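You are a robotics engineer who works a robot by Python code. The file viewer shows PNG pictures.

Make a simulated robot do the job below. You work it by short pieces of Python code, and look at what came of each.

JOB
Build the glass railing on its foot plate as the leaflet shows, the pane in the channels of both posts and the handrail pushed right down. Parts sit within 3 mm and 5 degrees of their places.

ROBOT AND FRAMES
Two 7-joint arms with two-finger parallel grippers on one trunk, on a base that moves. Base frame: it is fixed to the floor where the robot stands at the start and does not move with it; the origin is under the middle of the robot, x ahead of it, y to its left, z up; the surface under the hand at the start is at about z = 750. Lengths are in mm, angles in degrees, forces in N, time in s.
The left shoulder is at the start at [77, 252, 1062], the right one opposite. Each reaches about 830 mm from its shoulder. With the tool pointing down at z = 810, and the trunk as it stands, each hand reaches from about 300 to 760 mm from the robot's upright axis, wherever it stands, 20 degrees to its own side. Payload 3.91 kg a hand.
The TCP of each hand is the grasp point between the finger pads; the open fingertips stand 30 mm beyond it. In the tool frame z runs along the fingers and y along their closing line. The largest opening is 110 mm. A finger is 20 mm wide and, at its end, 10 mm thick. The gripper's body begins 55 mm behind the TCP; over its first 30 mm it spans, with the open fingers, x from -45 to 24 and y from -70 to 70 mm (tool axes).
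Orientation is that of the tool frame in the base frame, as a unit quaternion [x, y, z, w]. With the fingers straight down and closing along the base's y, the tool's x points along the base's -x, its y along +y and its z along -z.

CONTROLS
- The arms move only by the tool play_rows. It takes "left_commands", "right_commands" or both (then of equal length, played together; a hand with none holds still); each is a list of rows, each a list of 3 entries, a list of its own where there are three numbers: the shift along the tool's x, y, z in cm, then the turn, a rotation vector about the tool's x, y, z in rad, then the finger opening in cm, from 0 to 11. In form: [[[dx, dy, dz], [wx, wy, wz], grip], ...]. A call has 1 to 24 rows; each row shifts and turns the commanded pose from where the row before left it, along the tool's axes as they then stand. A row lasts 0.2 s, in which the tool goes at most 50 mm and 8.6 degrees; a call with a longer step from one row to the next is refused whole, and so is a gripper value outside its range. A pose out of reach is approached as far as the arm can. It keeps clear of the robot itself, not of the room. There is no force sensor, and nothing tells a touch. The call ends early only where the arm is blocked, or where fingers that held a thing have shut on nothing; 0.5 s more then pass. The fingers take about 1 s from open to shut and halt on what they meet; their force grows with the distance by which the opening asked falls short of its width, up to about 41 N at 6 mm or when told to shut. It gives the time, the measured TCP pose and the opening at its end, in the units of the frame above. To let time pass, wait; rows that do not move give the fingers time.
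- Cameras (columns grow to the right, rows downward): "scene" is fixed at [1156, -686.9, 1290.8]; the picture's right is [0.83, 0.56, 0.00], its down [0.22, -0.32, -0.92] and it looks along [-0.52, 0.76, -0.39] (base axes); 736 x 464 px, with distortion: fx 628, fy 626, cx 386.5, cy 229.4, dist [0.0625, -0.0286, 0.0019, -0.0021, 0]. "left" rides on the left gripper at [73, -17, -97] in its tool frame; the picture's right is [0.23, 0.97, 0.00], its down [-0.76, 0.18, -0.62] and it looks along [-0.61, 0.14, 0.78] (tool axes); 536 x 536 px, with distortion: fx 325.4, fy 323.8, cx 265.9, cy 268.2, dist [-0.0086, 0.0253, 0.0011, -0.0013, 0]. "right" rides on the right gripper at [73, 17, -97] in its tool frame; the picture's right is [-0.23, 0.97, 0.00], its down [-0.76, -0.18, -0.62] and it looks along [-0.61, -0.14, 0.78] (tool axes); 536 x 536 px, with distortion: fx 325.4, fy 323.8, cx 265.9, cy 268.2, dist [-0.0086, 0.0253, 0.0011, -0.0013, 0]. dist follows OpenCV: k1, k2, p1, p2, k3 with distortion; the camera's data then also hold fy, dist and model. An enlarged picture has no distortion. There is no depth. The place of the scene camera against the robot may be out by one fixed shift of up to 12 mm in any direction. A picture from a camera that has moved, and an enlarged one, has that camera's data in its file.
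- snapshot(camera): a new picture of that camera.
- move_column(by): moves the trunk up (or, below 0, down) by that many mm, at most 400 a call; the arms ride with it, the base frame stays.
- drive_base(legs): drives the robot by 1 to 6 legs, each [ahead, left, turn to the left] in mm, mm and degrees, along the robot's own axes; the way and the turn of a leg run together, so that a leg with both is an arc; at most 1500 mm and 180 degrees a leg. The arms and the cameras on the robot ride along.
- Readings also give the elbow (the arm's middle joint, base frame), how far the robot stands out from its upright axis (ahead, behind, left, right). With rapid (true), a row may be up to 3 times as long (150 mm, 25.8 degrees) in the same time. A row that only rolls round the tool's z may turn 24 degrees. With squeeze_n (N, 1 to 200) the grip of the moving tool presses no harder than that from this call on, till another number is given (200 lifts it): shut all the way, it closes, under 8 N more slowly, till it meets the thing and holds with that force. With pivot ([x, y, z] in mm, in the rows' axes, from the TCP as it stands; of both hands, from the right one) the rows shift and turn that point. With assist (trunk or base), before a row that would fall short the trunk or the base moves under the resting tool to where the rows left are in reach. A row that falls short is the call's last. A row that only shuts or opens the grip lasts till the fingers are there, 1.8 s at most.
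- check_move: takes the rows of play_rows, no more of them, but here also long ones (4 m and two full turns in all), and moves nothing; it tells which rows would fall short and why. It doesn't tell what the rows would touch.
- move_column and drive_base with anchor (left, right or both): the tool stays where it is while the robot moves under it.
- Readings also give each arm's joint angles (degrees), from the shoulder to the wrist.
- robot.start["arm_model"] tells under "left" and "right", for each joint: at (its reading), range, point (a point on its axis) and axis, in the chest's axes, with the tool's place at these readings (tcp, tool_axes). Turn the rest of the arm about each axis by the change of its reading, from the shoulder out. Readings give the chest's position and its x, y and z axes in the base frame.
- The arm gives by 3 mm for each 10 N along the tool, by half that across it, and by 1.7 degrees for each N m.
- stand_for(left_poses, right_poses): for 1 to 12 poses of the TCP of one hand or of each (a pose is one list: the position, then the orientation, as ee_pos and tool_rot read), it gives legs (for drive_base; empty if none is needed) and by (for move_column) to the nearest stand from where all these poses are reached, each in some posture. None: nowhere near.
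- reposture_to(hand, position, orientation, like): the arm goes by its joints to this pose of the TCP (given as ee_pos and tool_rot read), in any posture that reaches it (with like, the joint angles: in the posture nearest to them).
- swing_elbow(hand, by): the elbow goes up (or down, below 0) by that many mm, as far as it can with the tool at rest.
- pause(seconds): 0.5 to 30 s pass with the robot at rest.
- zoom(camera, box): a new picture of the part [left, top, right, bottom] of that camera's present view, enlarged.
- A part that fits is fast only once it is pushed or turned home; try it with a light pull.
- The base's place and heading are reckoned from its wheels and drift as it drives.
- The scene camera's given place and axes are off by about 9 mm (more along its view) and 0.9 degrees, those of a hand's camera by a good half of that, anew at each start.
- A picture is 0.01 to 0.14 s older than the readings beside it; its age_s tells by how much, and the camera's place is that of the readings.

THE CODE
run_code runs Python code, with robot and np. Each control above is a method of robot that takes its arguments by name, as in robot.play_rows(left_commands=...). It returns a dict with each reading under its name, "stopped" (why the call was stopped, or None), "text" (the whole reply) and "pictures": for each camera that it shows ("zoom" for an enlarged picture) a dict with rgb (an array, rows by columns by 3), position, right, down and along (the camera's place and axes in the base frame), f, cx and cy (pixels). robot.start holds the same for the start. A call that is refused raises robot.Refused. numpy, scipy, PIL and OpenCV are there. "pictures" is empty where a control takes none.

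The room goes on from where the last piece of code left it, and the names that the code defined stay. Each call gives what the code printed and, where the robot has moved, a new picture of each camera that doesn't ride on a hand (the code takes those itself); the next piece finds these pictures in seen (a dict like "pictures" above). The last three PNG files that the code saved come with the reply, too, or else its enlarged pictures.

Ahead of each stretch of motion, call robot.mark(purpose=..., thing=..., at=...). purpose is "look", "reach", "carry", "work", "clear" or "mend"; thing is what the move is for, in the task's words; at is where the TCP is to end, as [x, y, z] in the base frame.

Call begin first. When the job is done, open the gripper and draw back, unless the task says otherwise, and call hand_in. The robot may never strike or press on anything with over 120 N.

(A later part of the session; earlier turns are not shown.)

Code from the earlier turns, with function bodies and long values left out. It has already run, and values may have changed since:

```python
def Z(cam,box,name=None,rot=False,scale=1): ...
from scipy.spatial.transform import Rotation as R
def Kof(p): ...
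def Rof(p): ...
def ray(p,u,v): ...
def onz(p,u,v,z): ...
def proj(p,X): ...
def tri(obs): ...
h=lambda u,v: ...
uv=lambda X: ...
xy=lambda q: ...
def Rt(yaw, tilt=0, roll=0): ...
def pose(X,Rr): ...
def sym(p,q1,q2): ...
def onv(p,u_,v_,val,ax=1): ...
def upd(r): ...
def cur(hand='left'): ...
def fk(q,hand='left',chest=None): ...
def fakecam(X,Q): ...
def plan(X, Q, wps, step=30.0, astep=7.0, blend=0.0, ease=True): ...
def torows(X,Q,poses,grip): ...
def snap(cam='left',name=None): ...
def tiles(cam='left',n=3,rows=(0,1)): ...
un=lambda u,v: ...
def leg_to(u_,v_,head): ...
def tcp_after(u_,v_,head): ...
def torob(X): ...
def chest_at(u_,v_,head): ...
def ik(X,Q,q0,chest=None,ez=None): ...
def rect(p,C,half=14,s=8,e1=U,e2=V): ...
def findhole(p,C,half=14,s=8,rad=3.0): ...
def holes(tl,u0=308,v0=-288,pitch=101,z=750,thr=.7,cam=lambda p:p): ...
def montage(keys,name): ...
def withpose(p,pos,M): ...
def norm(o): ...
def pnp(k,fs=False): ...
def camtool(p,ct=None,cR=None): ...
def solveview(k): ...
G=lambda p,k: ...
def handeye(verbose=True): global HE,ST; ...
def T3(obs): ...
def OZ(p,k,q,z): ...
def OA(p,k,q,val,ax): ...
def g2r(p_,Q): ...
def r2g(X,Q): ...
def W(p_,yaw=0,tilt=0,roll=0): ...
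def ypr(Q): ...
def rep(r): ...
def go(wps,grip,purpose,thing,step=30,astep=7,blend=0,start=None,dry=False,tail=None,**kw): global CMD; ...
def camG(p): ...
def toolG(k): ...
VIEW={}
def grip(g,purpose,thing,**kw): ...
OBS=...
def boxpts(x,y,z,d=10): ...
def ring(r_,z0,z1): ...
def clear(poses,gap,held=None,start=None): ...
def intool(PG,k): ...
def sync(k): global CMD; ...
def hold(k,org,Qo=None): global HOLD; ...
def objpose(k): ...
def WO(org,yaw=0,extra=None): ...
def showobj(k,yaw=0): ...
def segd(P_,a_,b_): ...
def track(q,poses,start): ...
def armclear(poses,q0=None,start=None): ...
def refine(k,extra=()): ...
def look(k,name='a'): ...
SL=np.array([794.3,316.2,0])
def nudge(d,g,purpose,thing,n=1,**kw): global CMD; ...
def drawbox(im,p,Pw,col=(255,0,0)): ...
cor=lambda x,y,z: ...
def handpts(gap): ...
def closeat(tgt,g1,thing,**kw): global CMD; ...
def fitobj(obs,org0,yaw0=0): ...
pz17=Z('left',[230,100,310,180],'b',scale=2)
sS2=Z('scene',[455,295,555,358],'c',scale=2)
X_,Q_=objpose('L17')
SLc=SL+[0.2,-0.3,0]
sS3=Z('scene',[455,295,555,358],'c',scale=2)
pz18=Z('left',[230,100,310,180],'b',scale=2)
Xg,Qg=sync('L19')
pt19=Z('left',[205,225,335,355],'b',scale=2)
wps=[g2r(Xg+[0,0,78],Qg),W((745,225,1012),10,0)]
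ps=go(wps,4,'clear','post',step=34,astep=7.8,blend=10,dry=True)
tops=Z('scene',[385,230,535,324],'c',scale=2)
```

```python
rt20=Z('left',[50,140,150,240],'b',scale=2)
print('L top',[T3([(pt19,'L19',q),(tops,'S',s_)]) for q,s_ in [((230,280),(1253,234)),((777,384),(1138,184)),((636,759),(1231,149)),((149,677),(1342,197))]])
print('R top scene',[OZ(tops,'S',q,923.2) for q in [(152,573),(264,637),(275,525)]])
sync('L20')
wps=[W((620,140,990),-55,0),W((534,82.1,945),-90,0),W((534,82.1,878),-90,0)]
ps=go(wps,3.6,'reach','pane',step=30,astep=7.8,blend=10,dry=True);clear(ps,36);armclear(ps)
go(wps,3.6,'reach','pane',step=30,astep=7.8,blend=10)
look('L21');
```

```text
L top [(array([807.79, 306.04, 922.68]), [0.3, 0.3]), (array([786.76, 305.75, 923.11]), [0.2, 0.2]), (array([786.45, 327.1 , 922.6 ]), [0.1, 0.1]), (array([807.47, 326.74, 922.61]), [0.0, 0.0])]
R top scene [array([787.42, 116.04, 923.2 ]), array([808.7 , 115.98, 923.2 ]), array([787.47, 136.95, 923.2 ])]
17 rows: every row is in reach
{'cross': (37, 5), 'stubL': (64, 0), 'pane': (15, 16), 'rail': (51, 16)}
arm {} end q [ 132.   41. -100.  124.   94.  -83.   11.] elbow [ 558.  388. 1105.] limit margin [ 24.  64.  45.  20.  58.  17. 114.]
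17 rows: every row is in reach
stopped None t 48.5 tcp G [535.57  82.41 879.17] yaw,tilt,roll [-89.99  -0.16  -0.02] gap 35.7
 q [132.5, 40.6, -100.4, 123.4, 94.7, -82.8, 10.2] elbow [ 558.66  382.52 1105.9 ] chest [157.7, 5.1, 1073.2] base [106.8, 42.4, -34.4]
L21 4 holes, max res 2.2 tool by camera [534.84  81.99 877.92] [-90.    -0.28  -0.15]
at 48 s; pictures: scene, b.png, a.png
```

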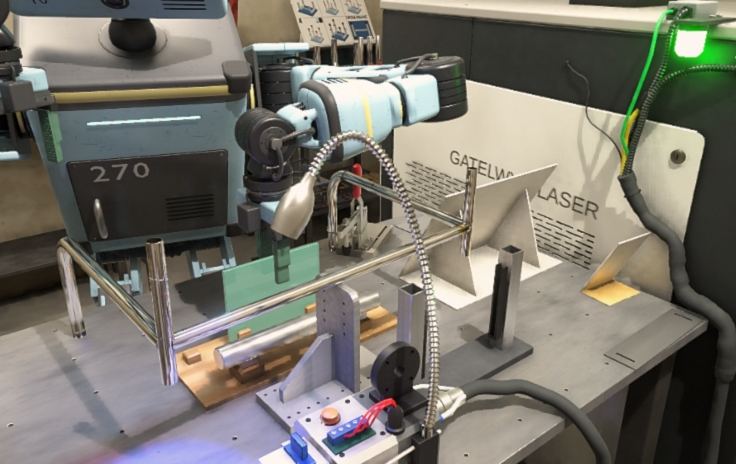

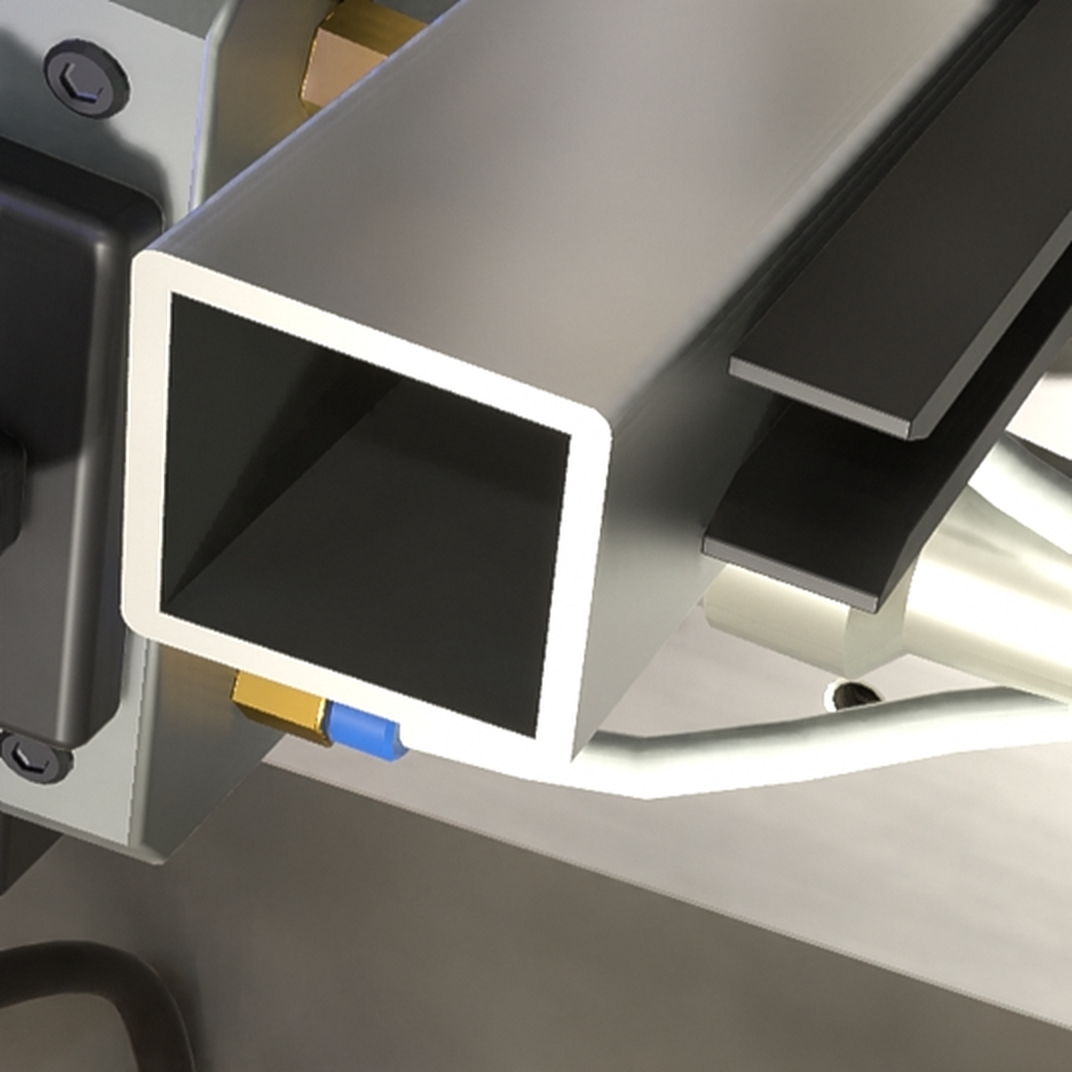

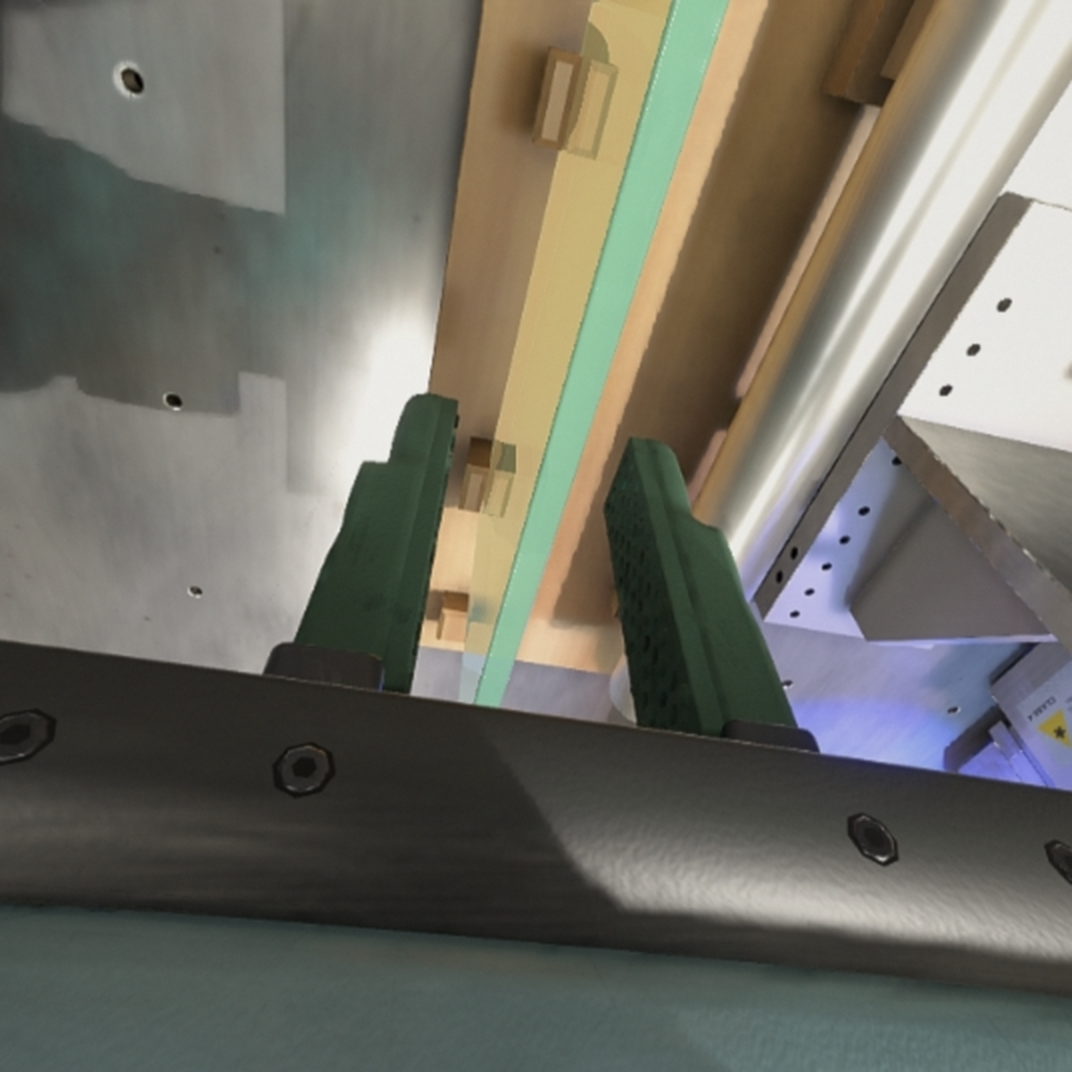

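```python
print('R top',[T3([(rt20,'L20',q),(tops,'S',s_)]) for q,s_ in [((172,292),(152,573)),((160,612),(264,637)),((571,435),(275,525))]])
grip(0,'reach','pane',squeeze_n=28)
look('L22',None);Xg,Qg=sync('L22')
pS=Z('scene',[205,235,335,345],'a',scale=2)
pn=Z('left',[270,0,370,100],'b',scale=2);pf=Z('left',[200,240,310,350],'c',scale=2)
```

```text
R top [(array([787.65, 116.02, 923.31]), [0.1, 0.1]), (array([808.49, 116.22, 923.03]), [0.0, 0.0]), (array([787.62, 136.96, 923.27]), [0.1, 0.1])]
stopped None t 49.6 tcp G [535.38  82.36 879.17] yaw,tilt,roll [-89.99  -0.14  -0.18] gap 5.8
 q [132.5, 40.6, -100.4, 123.4, 94.7, -82.8, 10.2] elbow [ 556.52  385.54 1104.8 ] chest [157.6, 5.1, 1073.2] base [106.8, 42.4, -34.4]
L22 5 holes, max res 2.3 tool by camera [534.55  81.96 877.78] [-89.96  -0.25  -0.14]
at 50 s; pictures: scene, a.png, b.png, c.png
```

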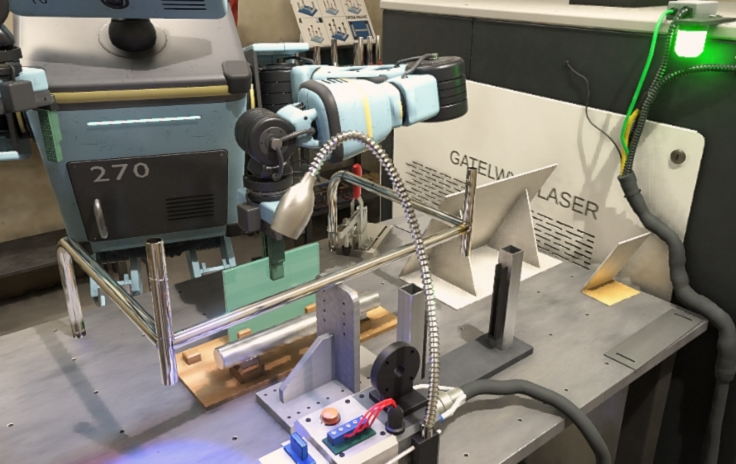

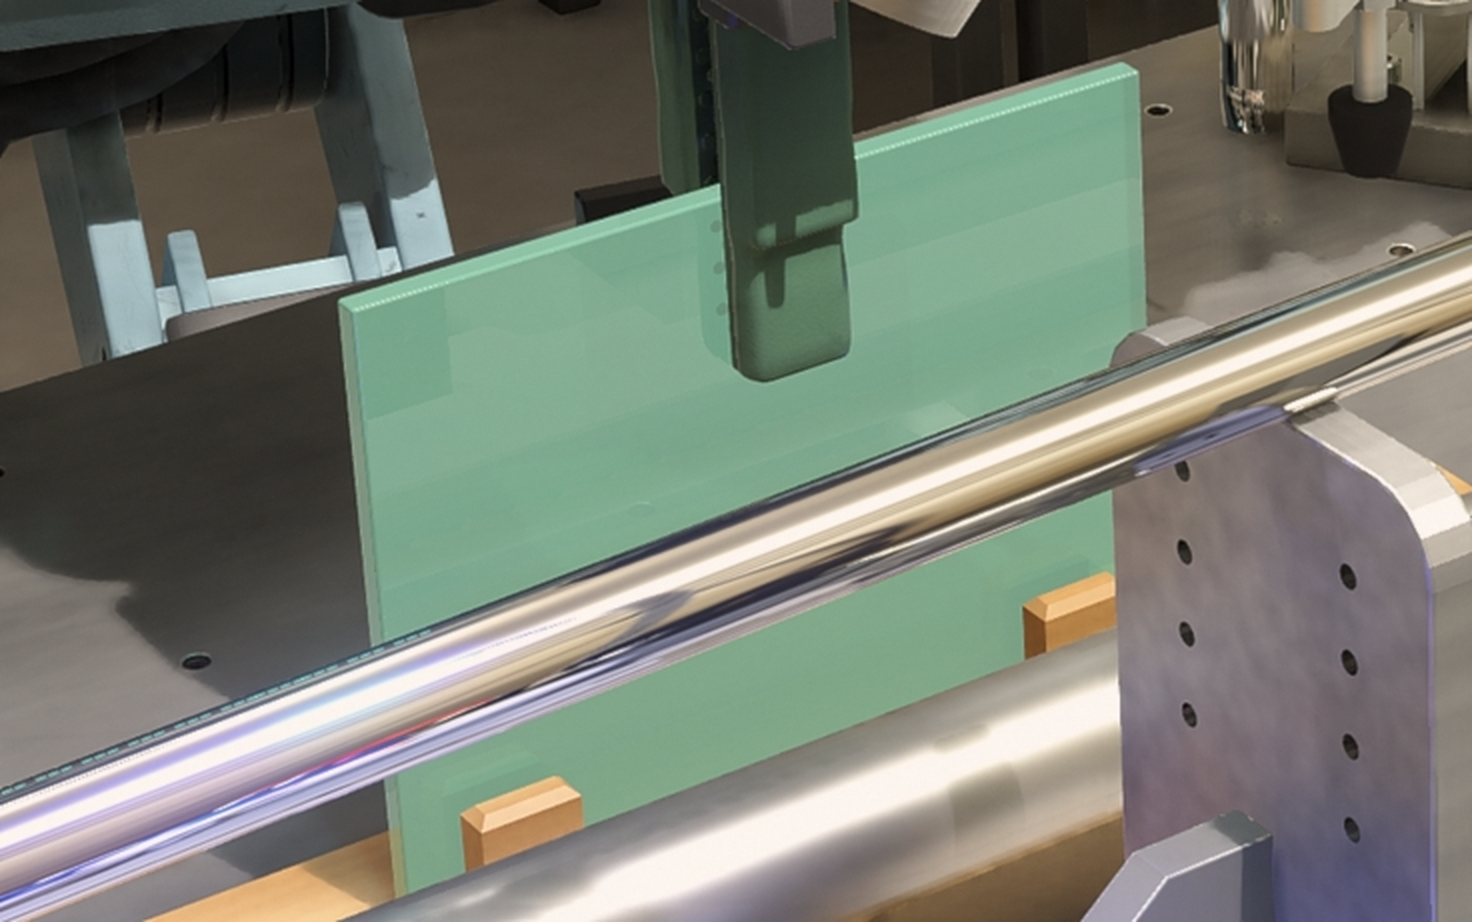

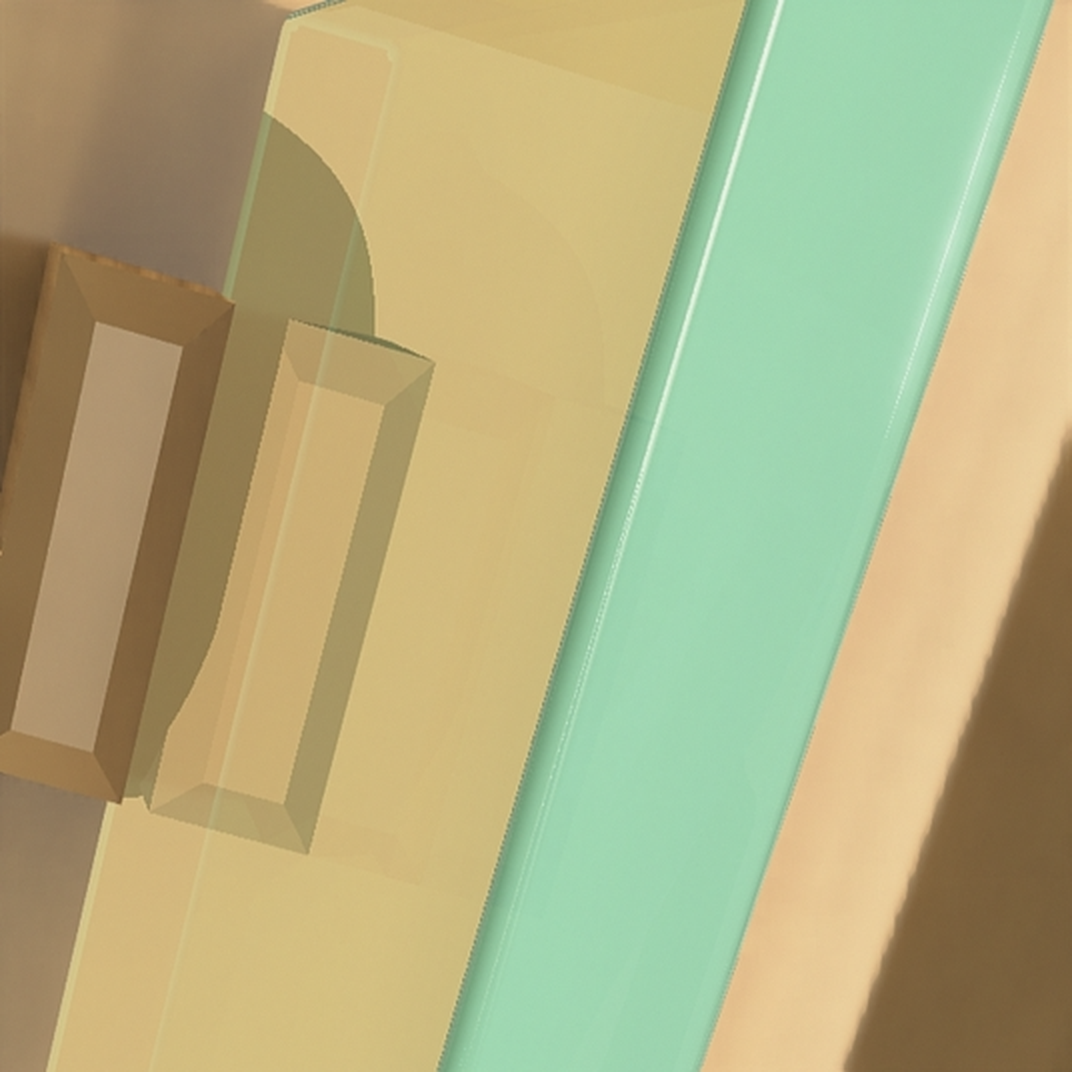

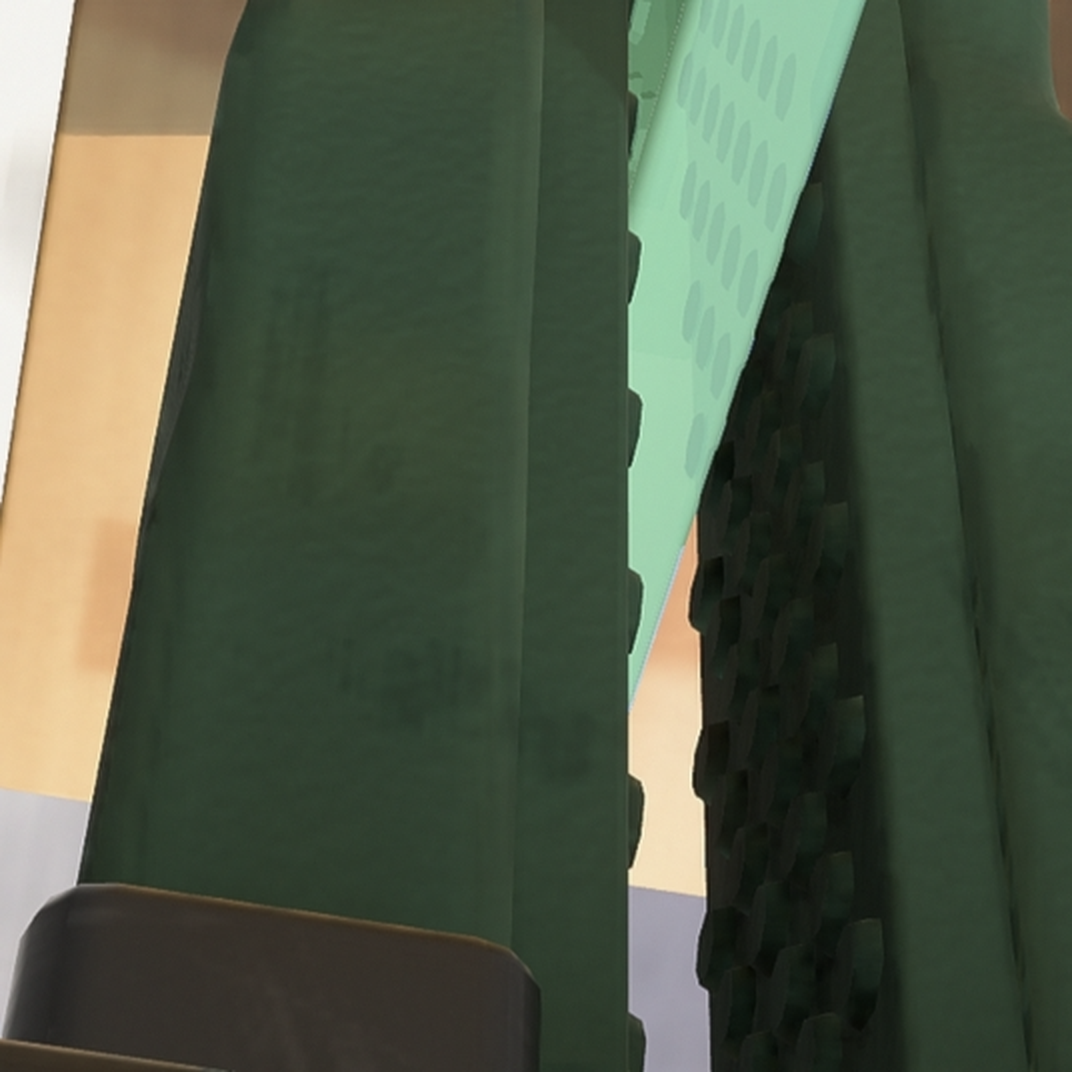

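```python
print('near bottom',OZ(pn,'L22',(286,16),758.6),OZ(pn,'L22',(47,1071),758.8),'top edge',OZ(pn,'L22',(1052,0),883),OZ(pn,'L22',(703,1071),883),OZ(pf,'L22',(697,505),883))
print('far end',OZ(VIEW['L4'],'L4',(716,245),758.6),OZ(VIEW['L4'],'L4',(789,530),883.3),OZ(VIEW['L15'],'L15',(225,446),883.3))
print('scene',OA(pS,'S',(353,312),537.4,0),OA(pS,'S',(1139,68),537.4,0))
hold('L22',(534.2,81.9,758.4),R.from_rotvec(xy(np.radians([0,0.14,0]))))
OBS.pop('pane');held=intool(boxpts((531,537),(1,163),(758.5,883.5)),'L22')
PC=np.array([797.3,221.4,0])
wps=[g2r(Xg+[0,0,70],Qg),W((575,120,1040),-90,0),W((650,170,1082),-90,0),W((740,200,1082),-90,0),WO(PC+[0,0,952],0.25),WO(PC+[0,0,936],0.25)]
ps=go(wps,0,'carry','pane',step=30,blend=12,dry=True);clear(ps,6,held);armclear(ps)
go(wps,0,'carry','pane',step=30,blend=12)
look('L23');showobj('L23')
pn2=Z('left',[270,0,370,100],'b',scale=2);pS2=Z('scene',[385,205,535,305],'c',scale=2)
```

```text
near bottom [531.51 162.94 758.6 ] [531.42 116.26 758.8 ] top edge [537.94 161.72 883.  ] [538.02 141.79 883.  ] [537.79  74.6  883.  ]
far end [532.24   0.54 758.6 ] [535.96   0.39 883.3 ] [536.1  163.28 883.3 ]
scene [537.4    1.15 882.9 ] [537.4  163.14 883.78]
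17 rows: every row is in reach
{'cross': (27, 12), 'tubeL': (56, 12), 'stubL': (43, 12), 'fix': (49, 10), 'rail': (58, 2), 'postR': (16, 16), 'postL': (15, 16)}
arm {} end q [ 143.   39.  -94.   59.   99. -106.  -51.] elbow [ 549.  381. 1158.] limit margin [ 21.  62.  48.  21.  51.   7. 121.]
17 rows: every row is in reach
stopped None t 53.6 tcp G [ 796.55  222.51 1054.27] yaw,tilt,roll [-89.58  -0.14   0.39] gap 5.8
 q [142.8, 39.6, -94.2, 59.9, 99.1, -105.6, -50.2] elbow [ 548.5   386.91 1156.9 ] chest [157.8, 5.1, 1073.3] base [106.8, 42.4, -34.4]
L23 7 holes, max res 2.8 tool by camera [ 795.79  221.12 1053.24] [-89.51  -0.08   0.23]
object [796.21 220.71 933.86] rot err about u,v,z [-0.17 -0.23  0.44]
at 54 s; pictures: scene, a.png, b.png, c.png
```

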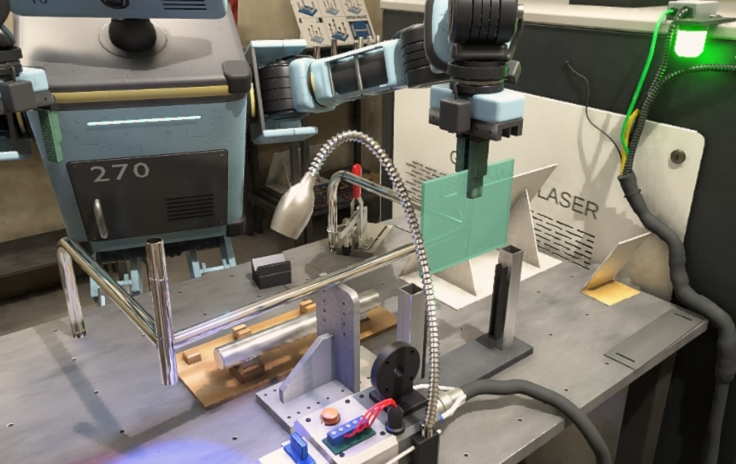

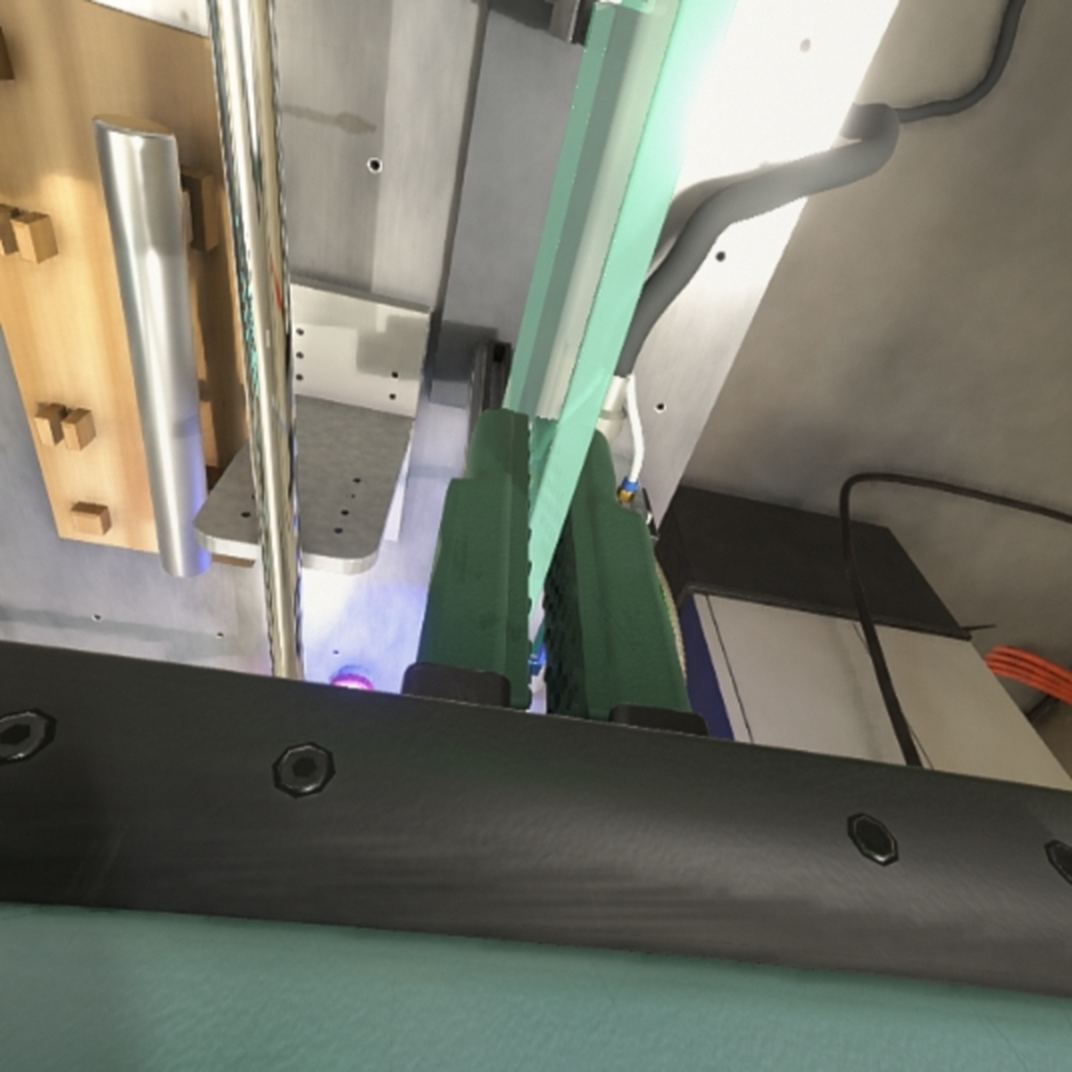

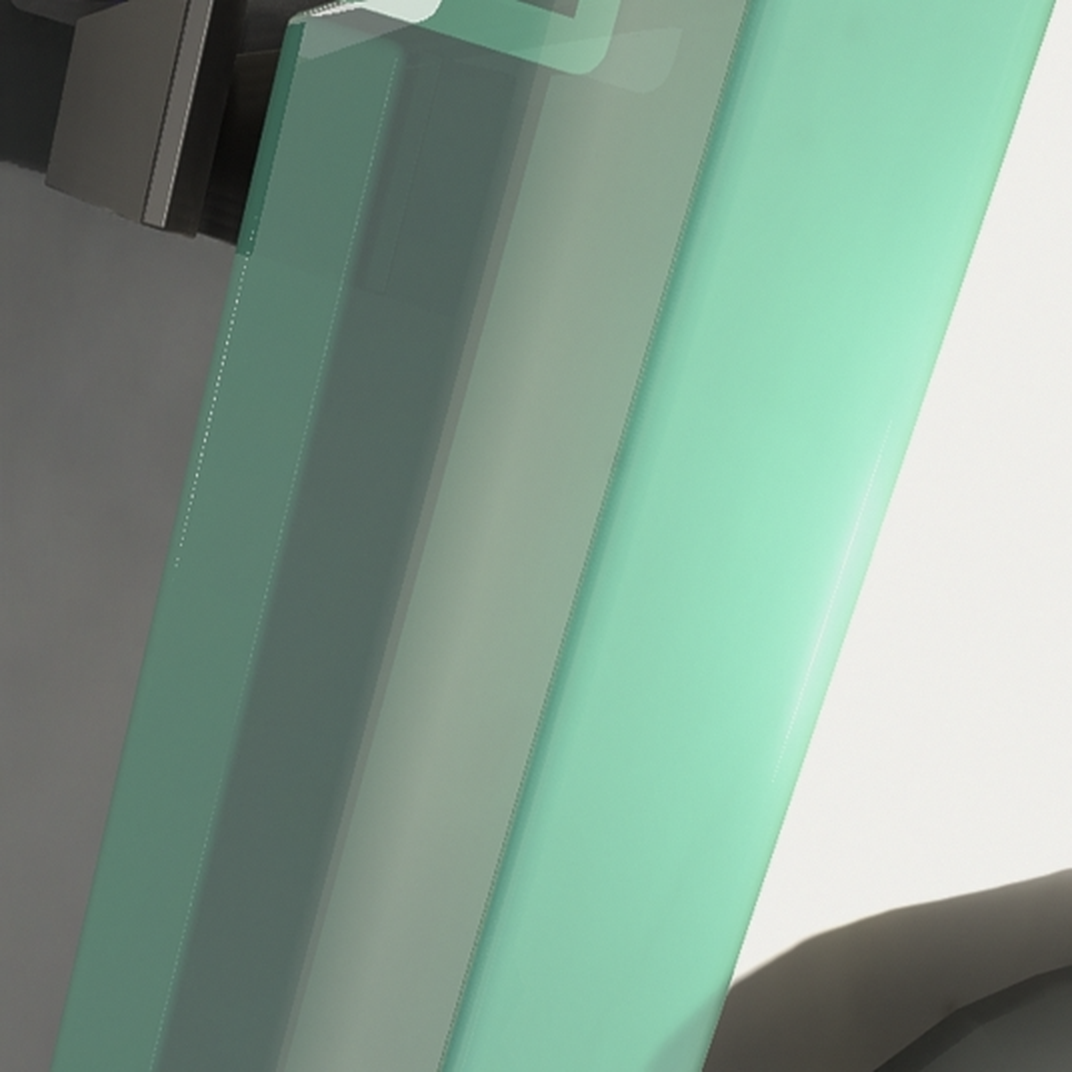

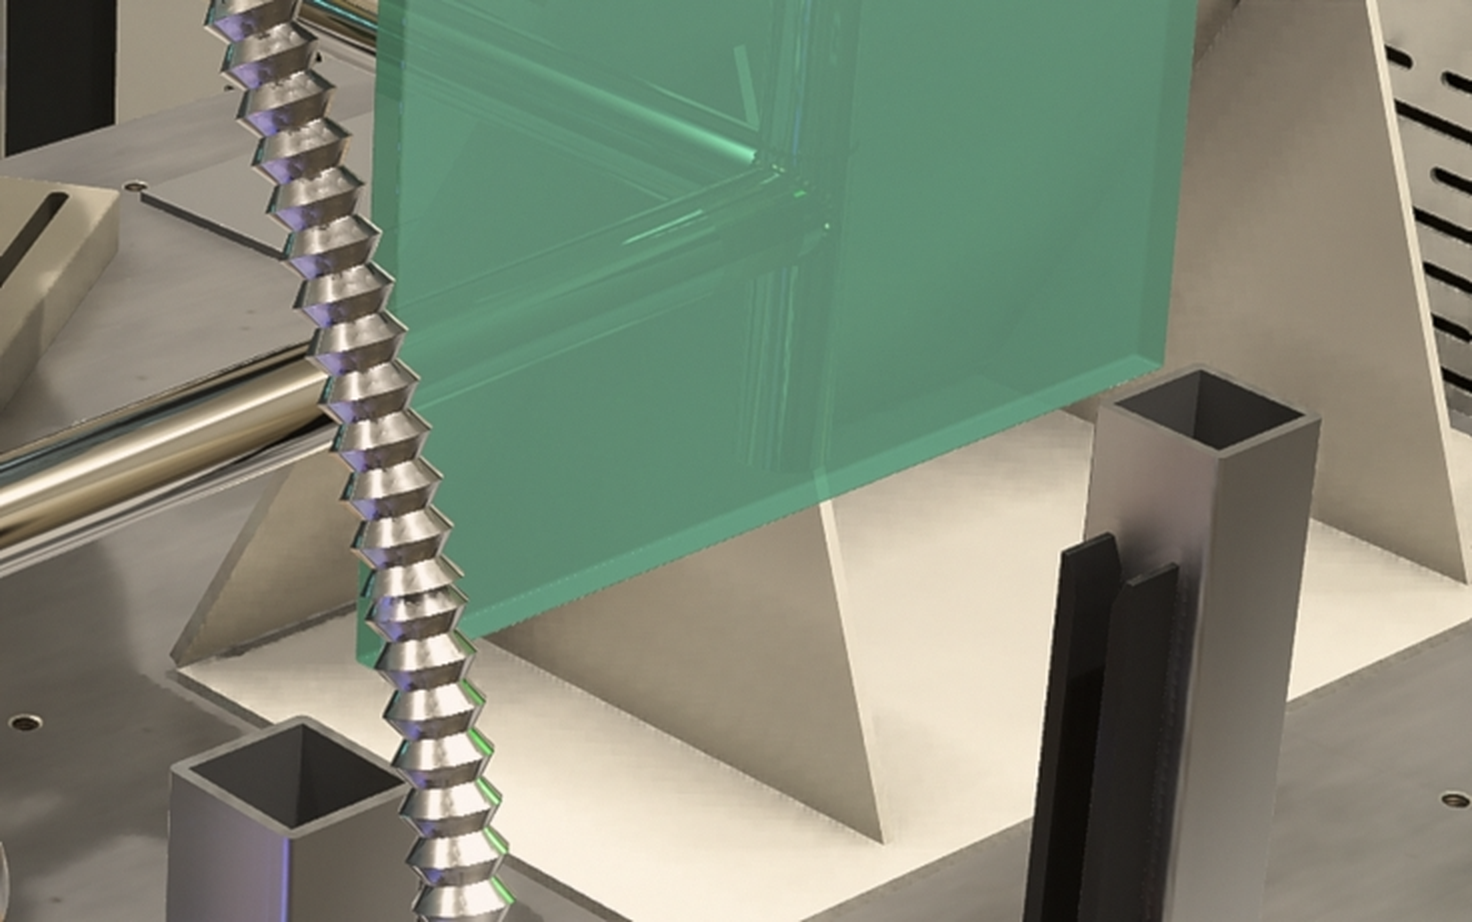

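```python
print('corner',T3([(pn2,'L23',(289,17)),(pS2,'S',(1138,352))]),'post inner corner',T3([(pn2,'L23',(574,18)),(pS2,'S',(1221,451))]))
print('right end',OA(pS2,'S',(356,661),793.9,0))
Xg,Qg=sync('L23')
nudge([0.9,0.7,-7.5],0,'carry','pane',n=2)
look('L24',None);showobj('L24')
pn3=Z('left',[270,0,370,100],'b',scale=2);pS3=Z('scene',[385,205,535,305],'c',scale=2)
```

```text
corner (array([793.25, 301.93, 935.12]), [0.4, 0.4]) post inner corner (array([807.99, 305.62, 922.82]), [0.2, 0.2])
right end [793.9  140.45 934.25]
stopped None t 54.3 tcp G [ 798.75  222.1  1046.17] yaw,tilt,roll [-89.58  -0.11   0.23] gap 5.8
 q [142.1, 39.8, -94.1, 60.1, 98.8, -105.1, -50.4] elbow [ 546.12  386.84 1153.9 ] chest [157.9, 5.1, 1073.3] base [106.8, 42.4, -34.4]
L24 7 holes, max res 4.7 tool by camera [ 797.41  222.25 1046.8 ] [-89.54  -0.06   0.15]
object [797.66 221.8  927.42] rot err about u,v,z [-0.19 -0.15  0.41]
at 54 s; pictures: scene, b.png, c.png
```

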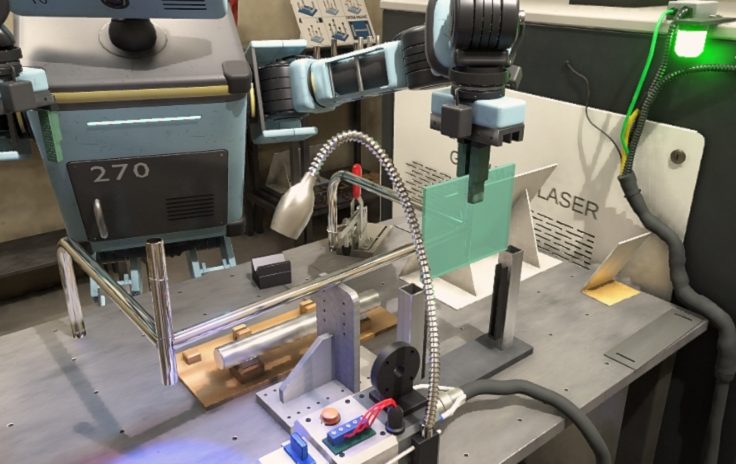

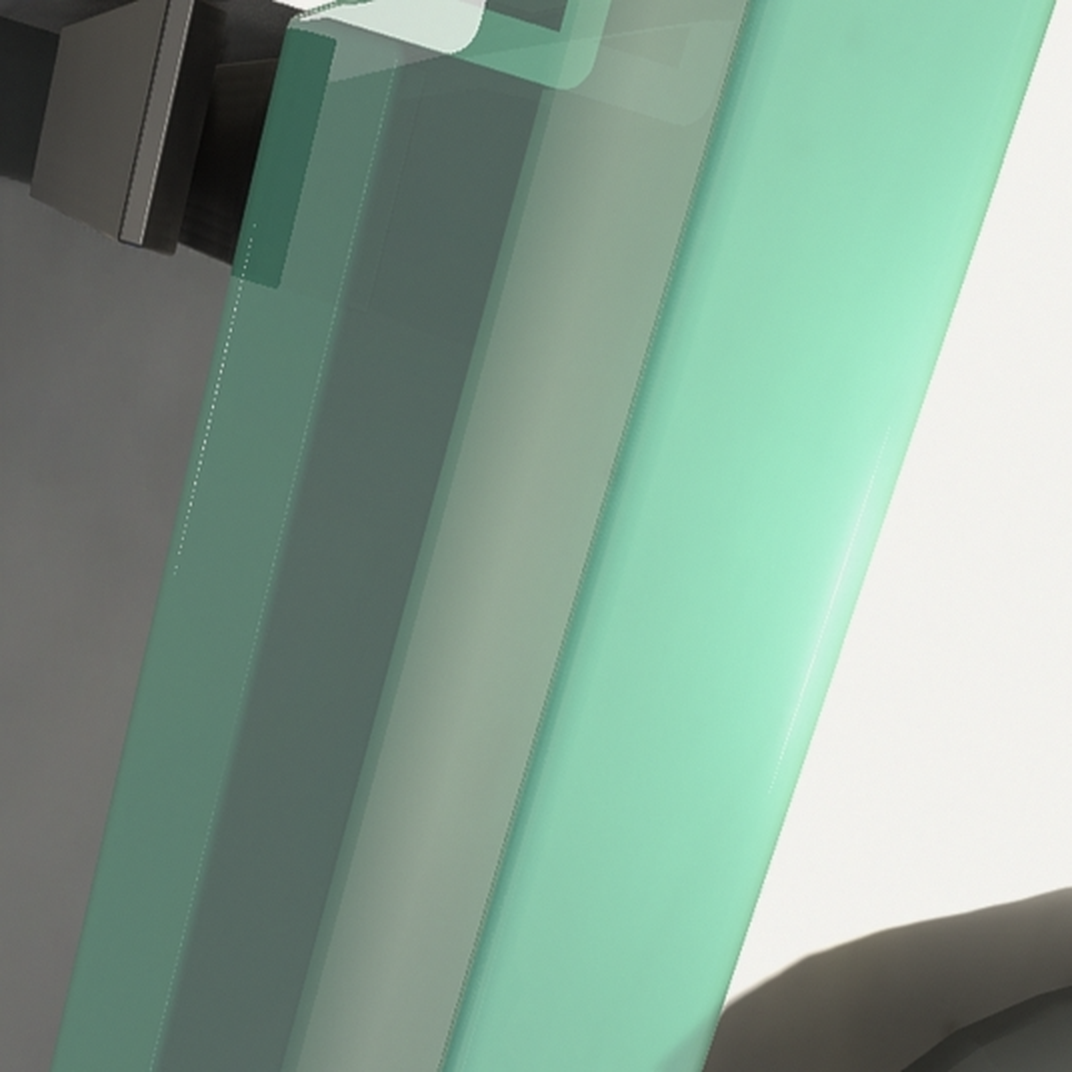

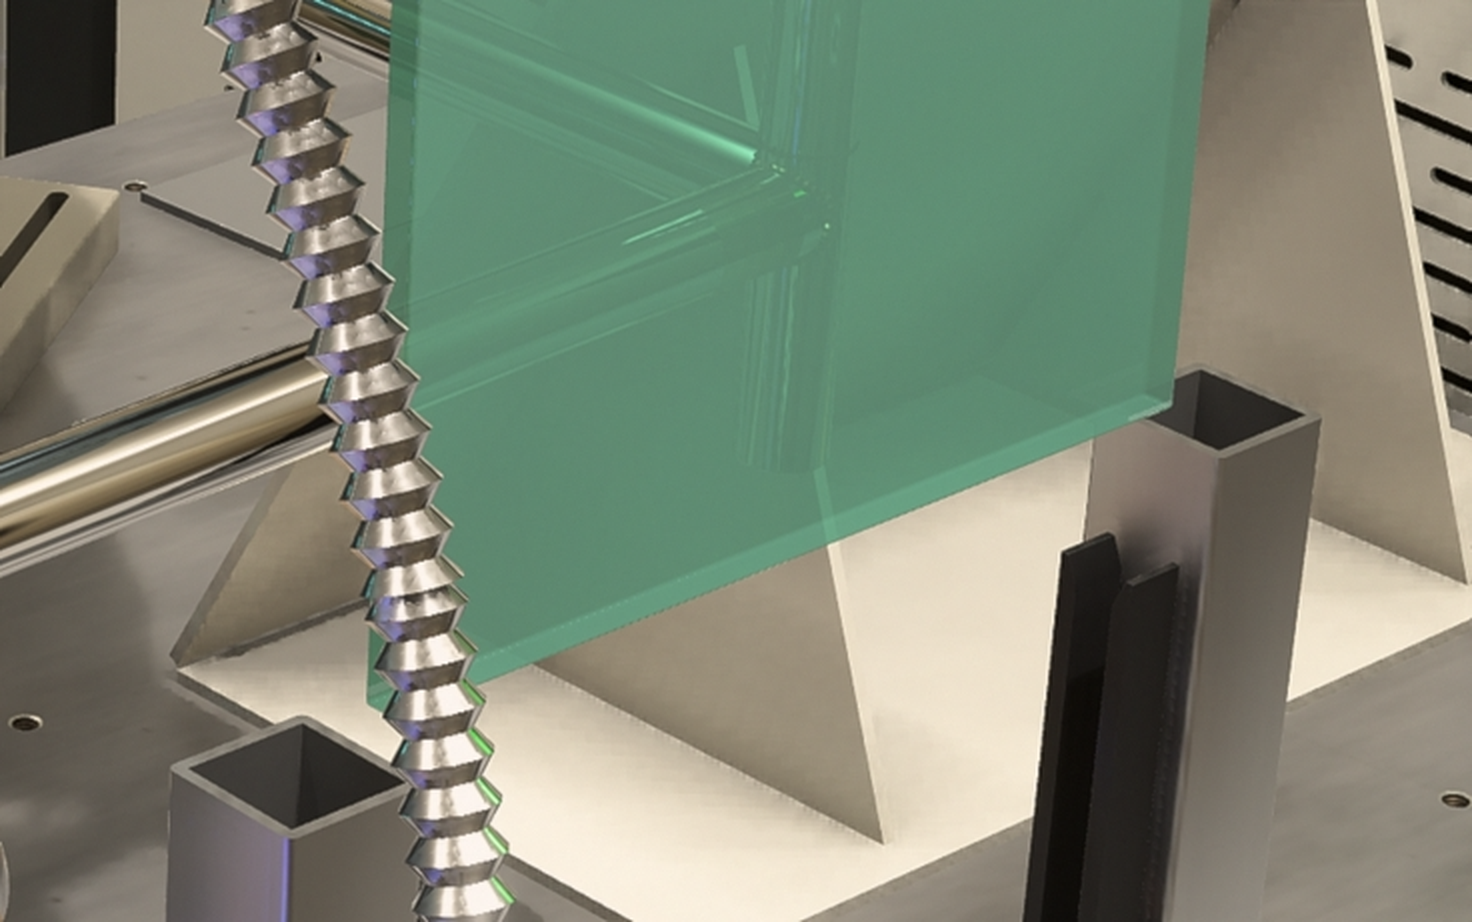

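```python
Xg,Qg=sync('L24')
go([g2r(Xg+[-0.1,-0.6,-2],Qg)],0,'work','pane',step=4,tail=([g2r(Xg+[-0.7,-0.6,-36],Qg)],5))
look('L25',None);showobj('L25')
pn4=Z('left',[270,0,370,100],'b',scale=2);pS4=Z('scene',[385,230,535,330],'c',scale=2);pf4=Z('left',[205,150,305,250],'a',scale=2)
```

```text
9 rows: every row is in reach
stopped None t 56.4 tcp G [ 797.89  222.58 1010.57] yaw,tilt,roll [-89.58  -0.25   0.05] gap 5.8
 q [138.5, 41.9, -93.8, 64.0, 97.7, -101.7, -48.7] elbow [ 548.75  396.27 1136.7 ] chest [157.8, 5.1, 1073.3] base [106.8, 42.4, -34.4]
L25 4 holes, max res 3.5 tool by camera [ 797.66  222.21 1010.31] [-89.55  -0.02   0.13]
object [797.88 221.67 890.93] rot err about u,v,z [-0.23 -0.13  0.41]
at 57 s; pictures: scene, b.png, c.png, a.png
```

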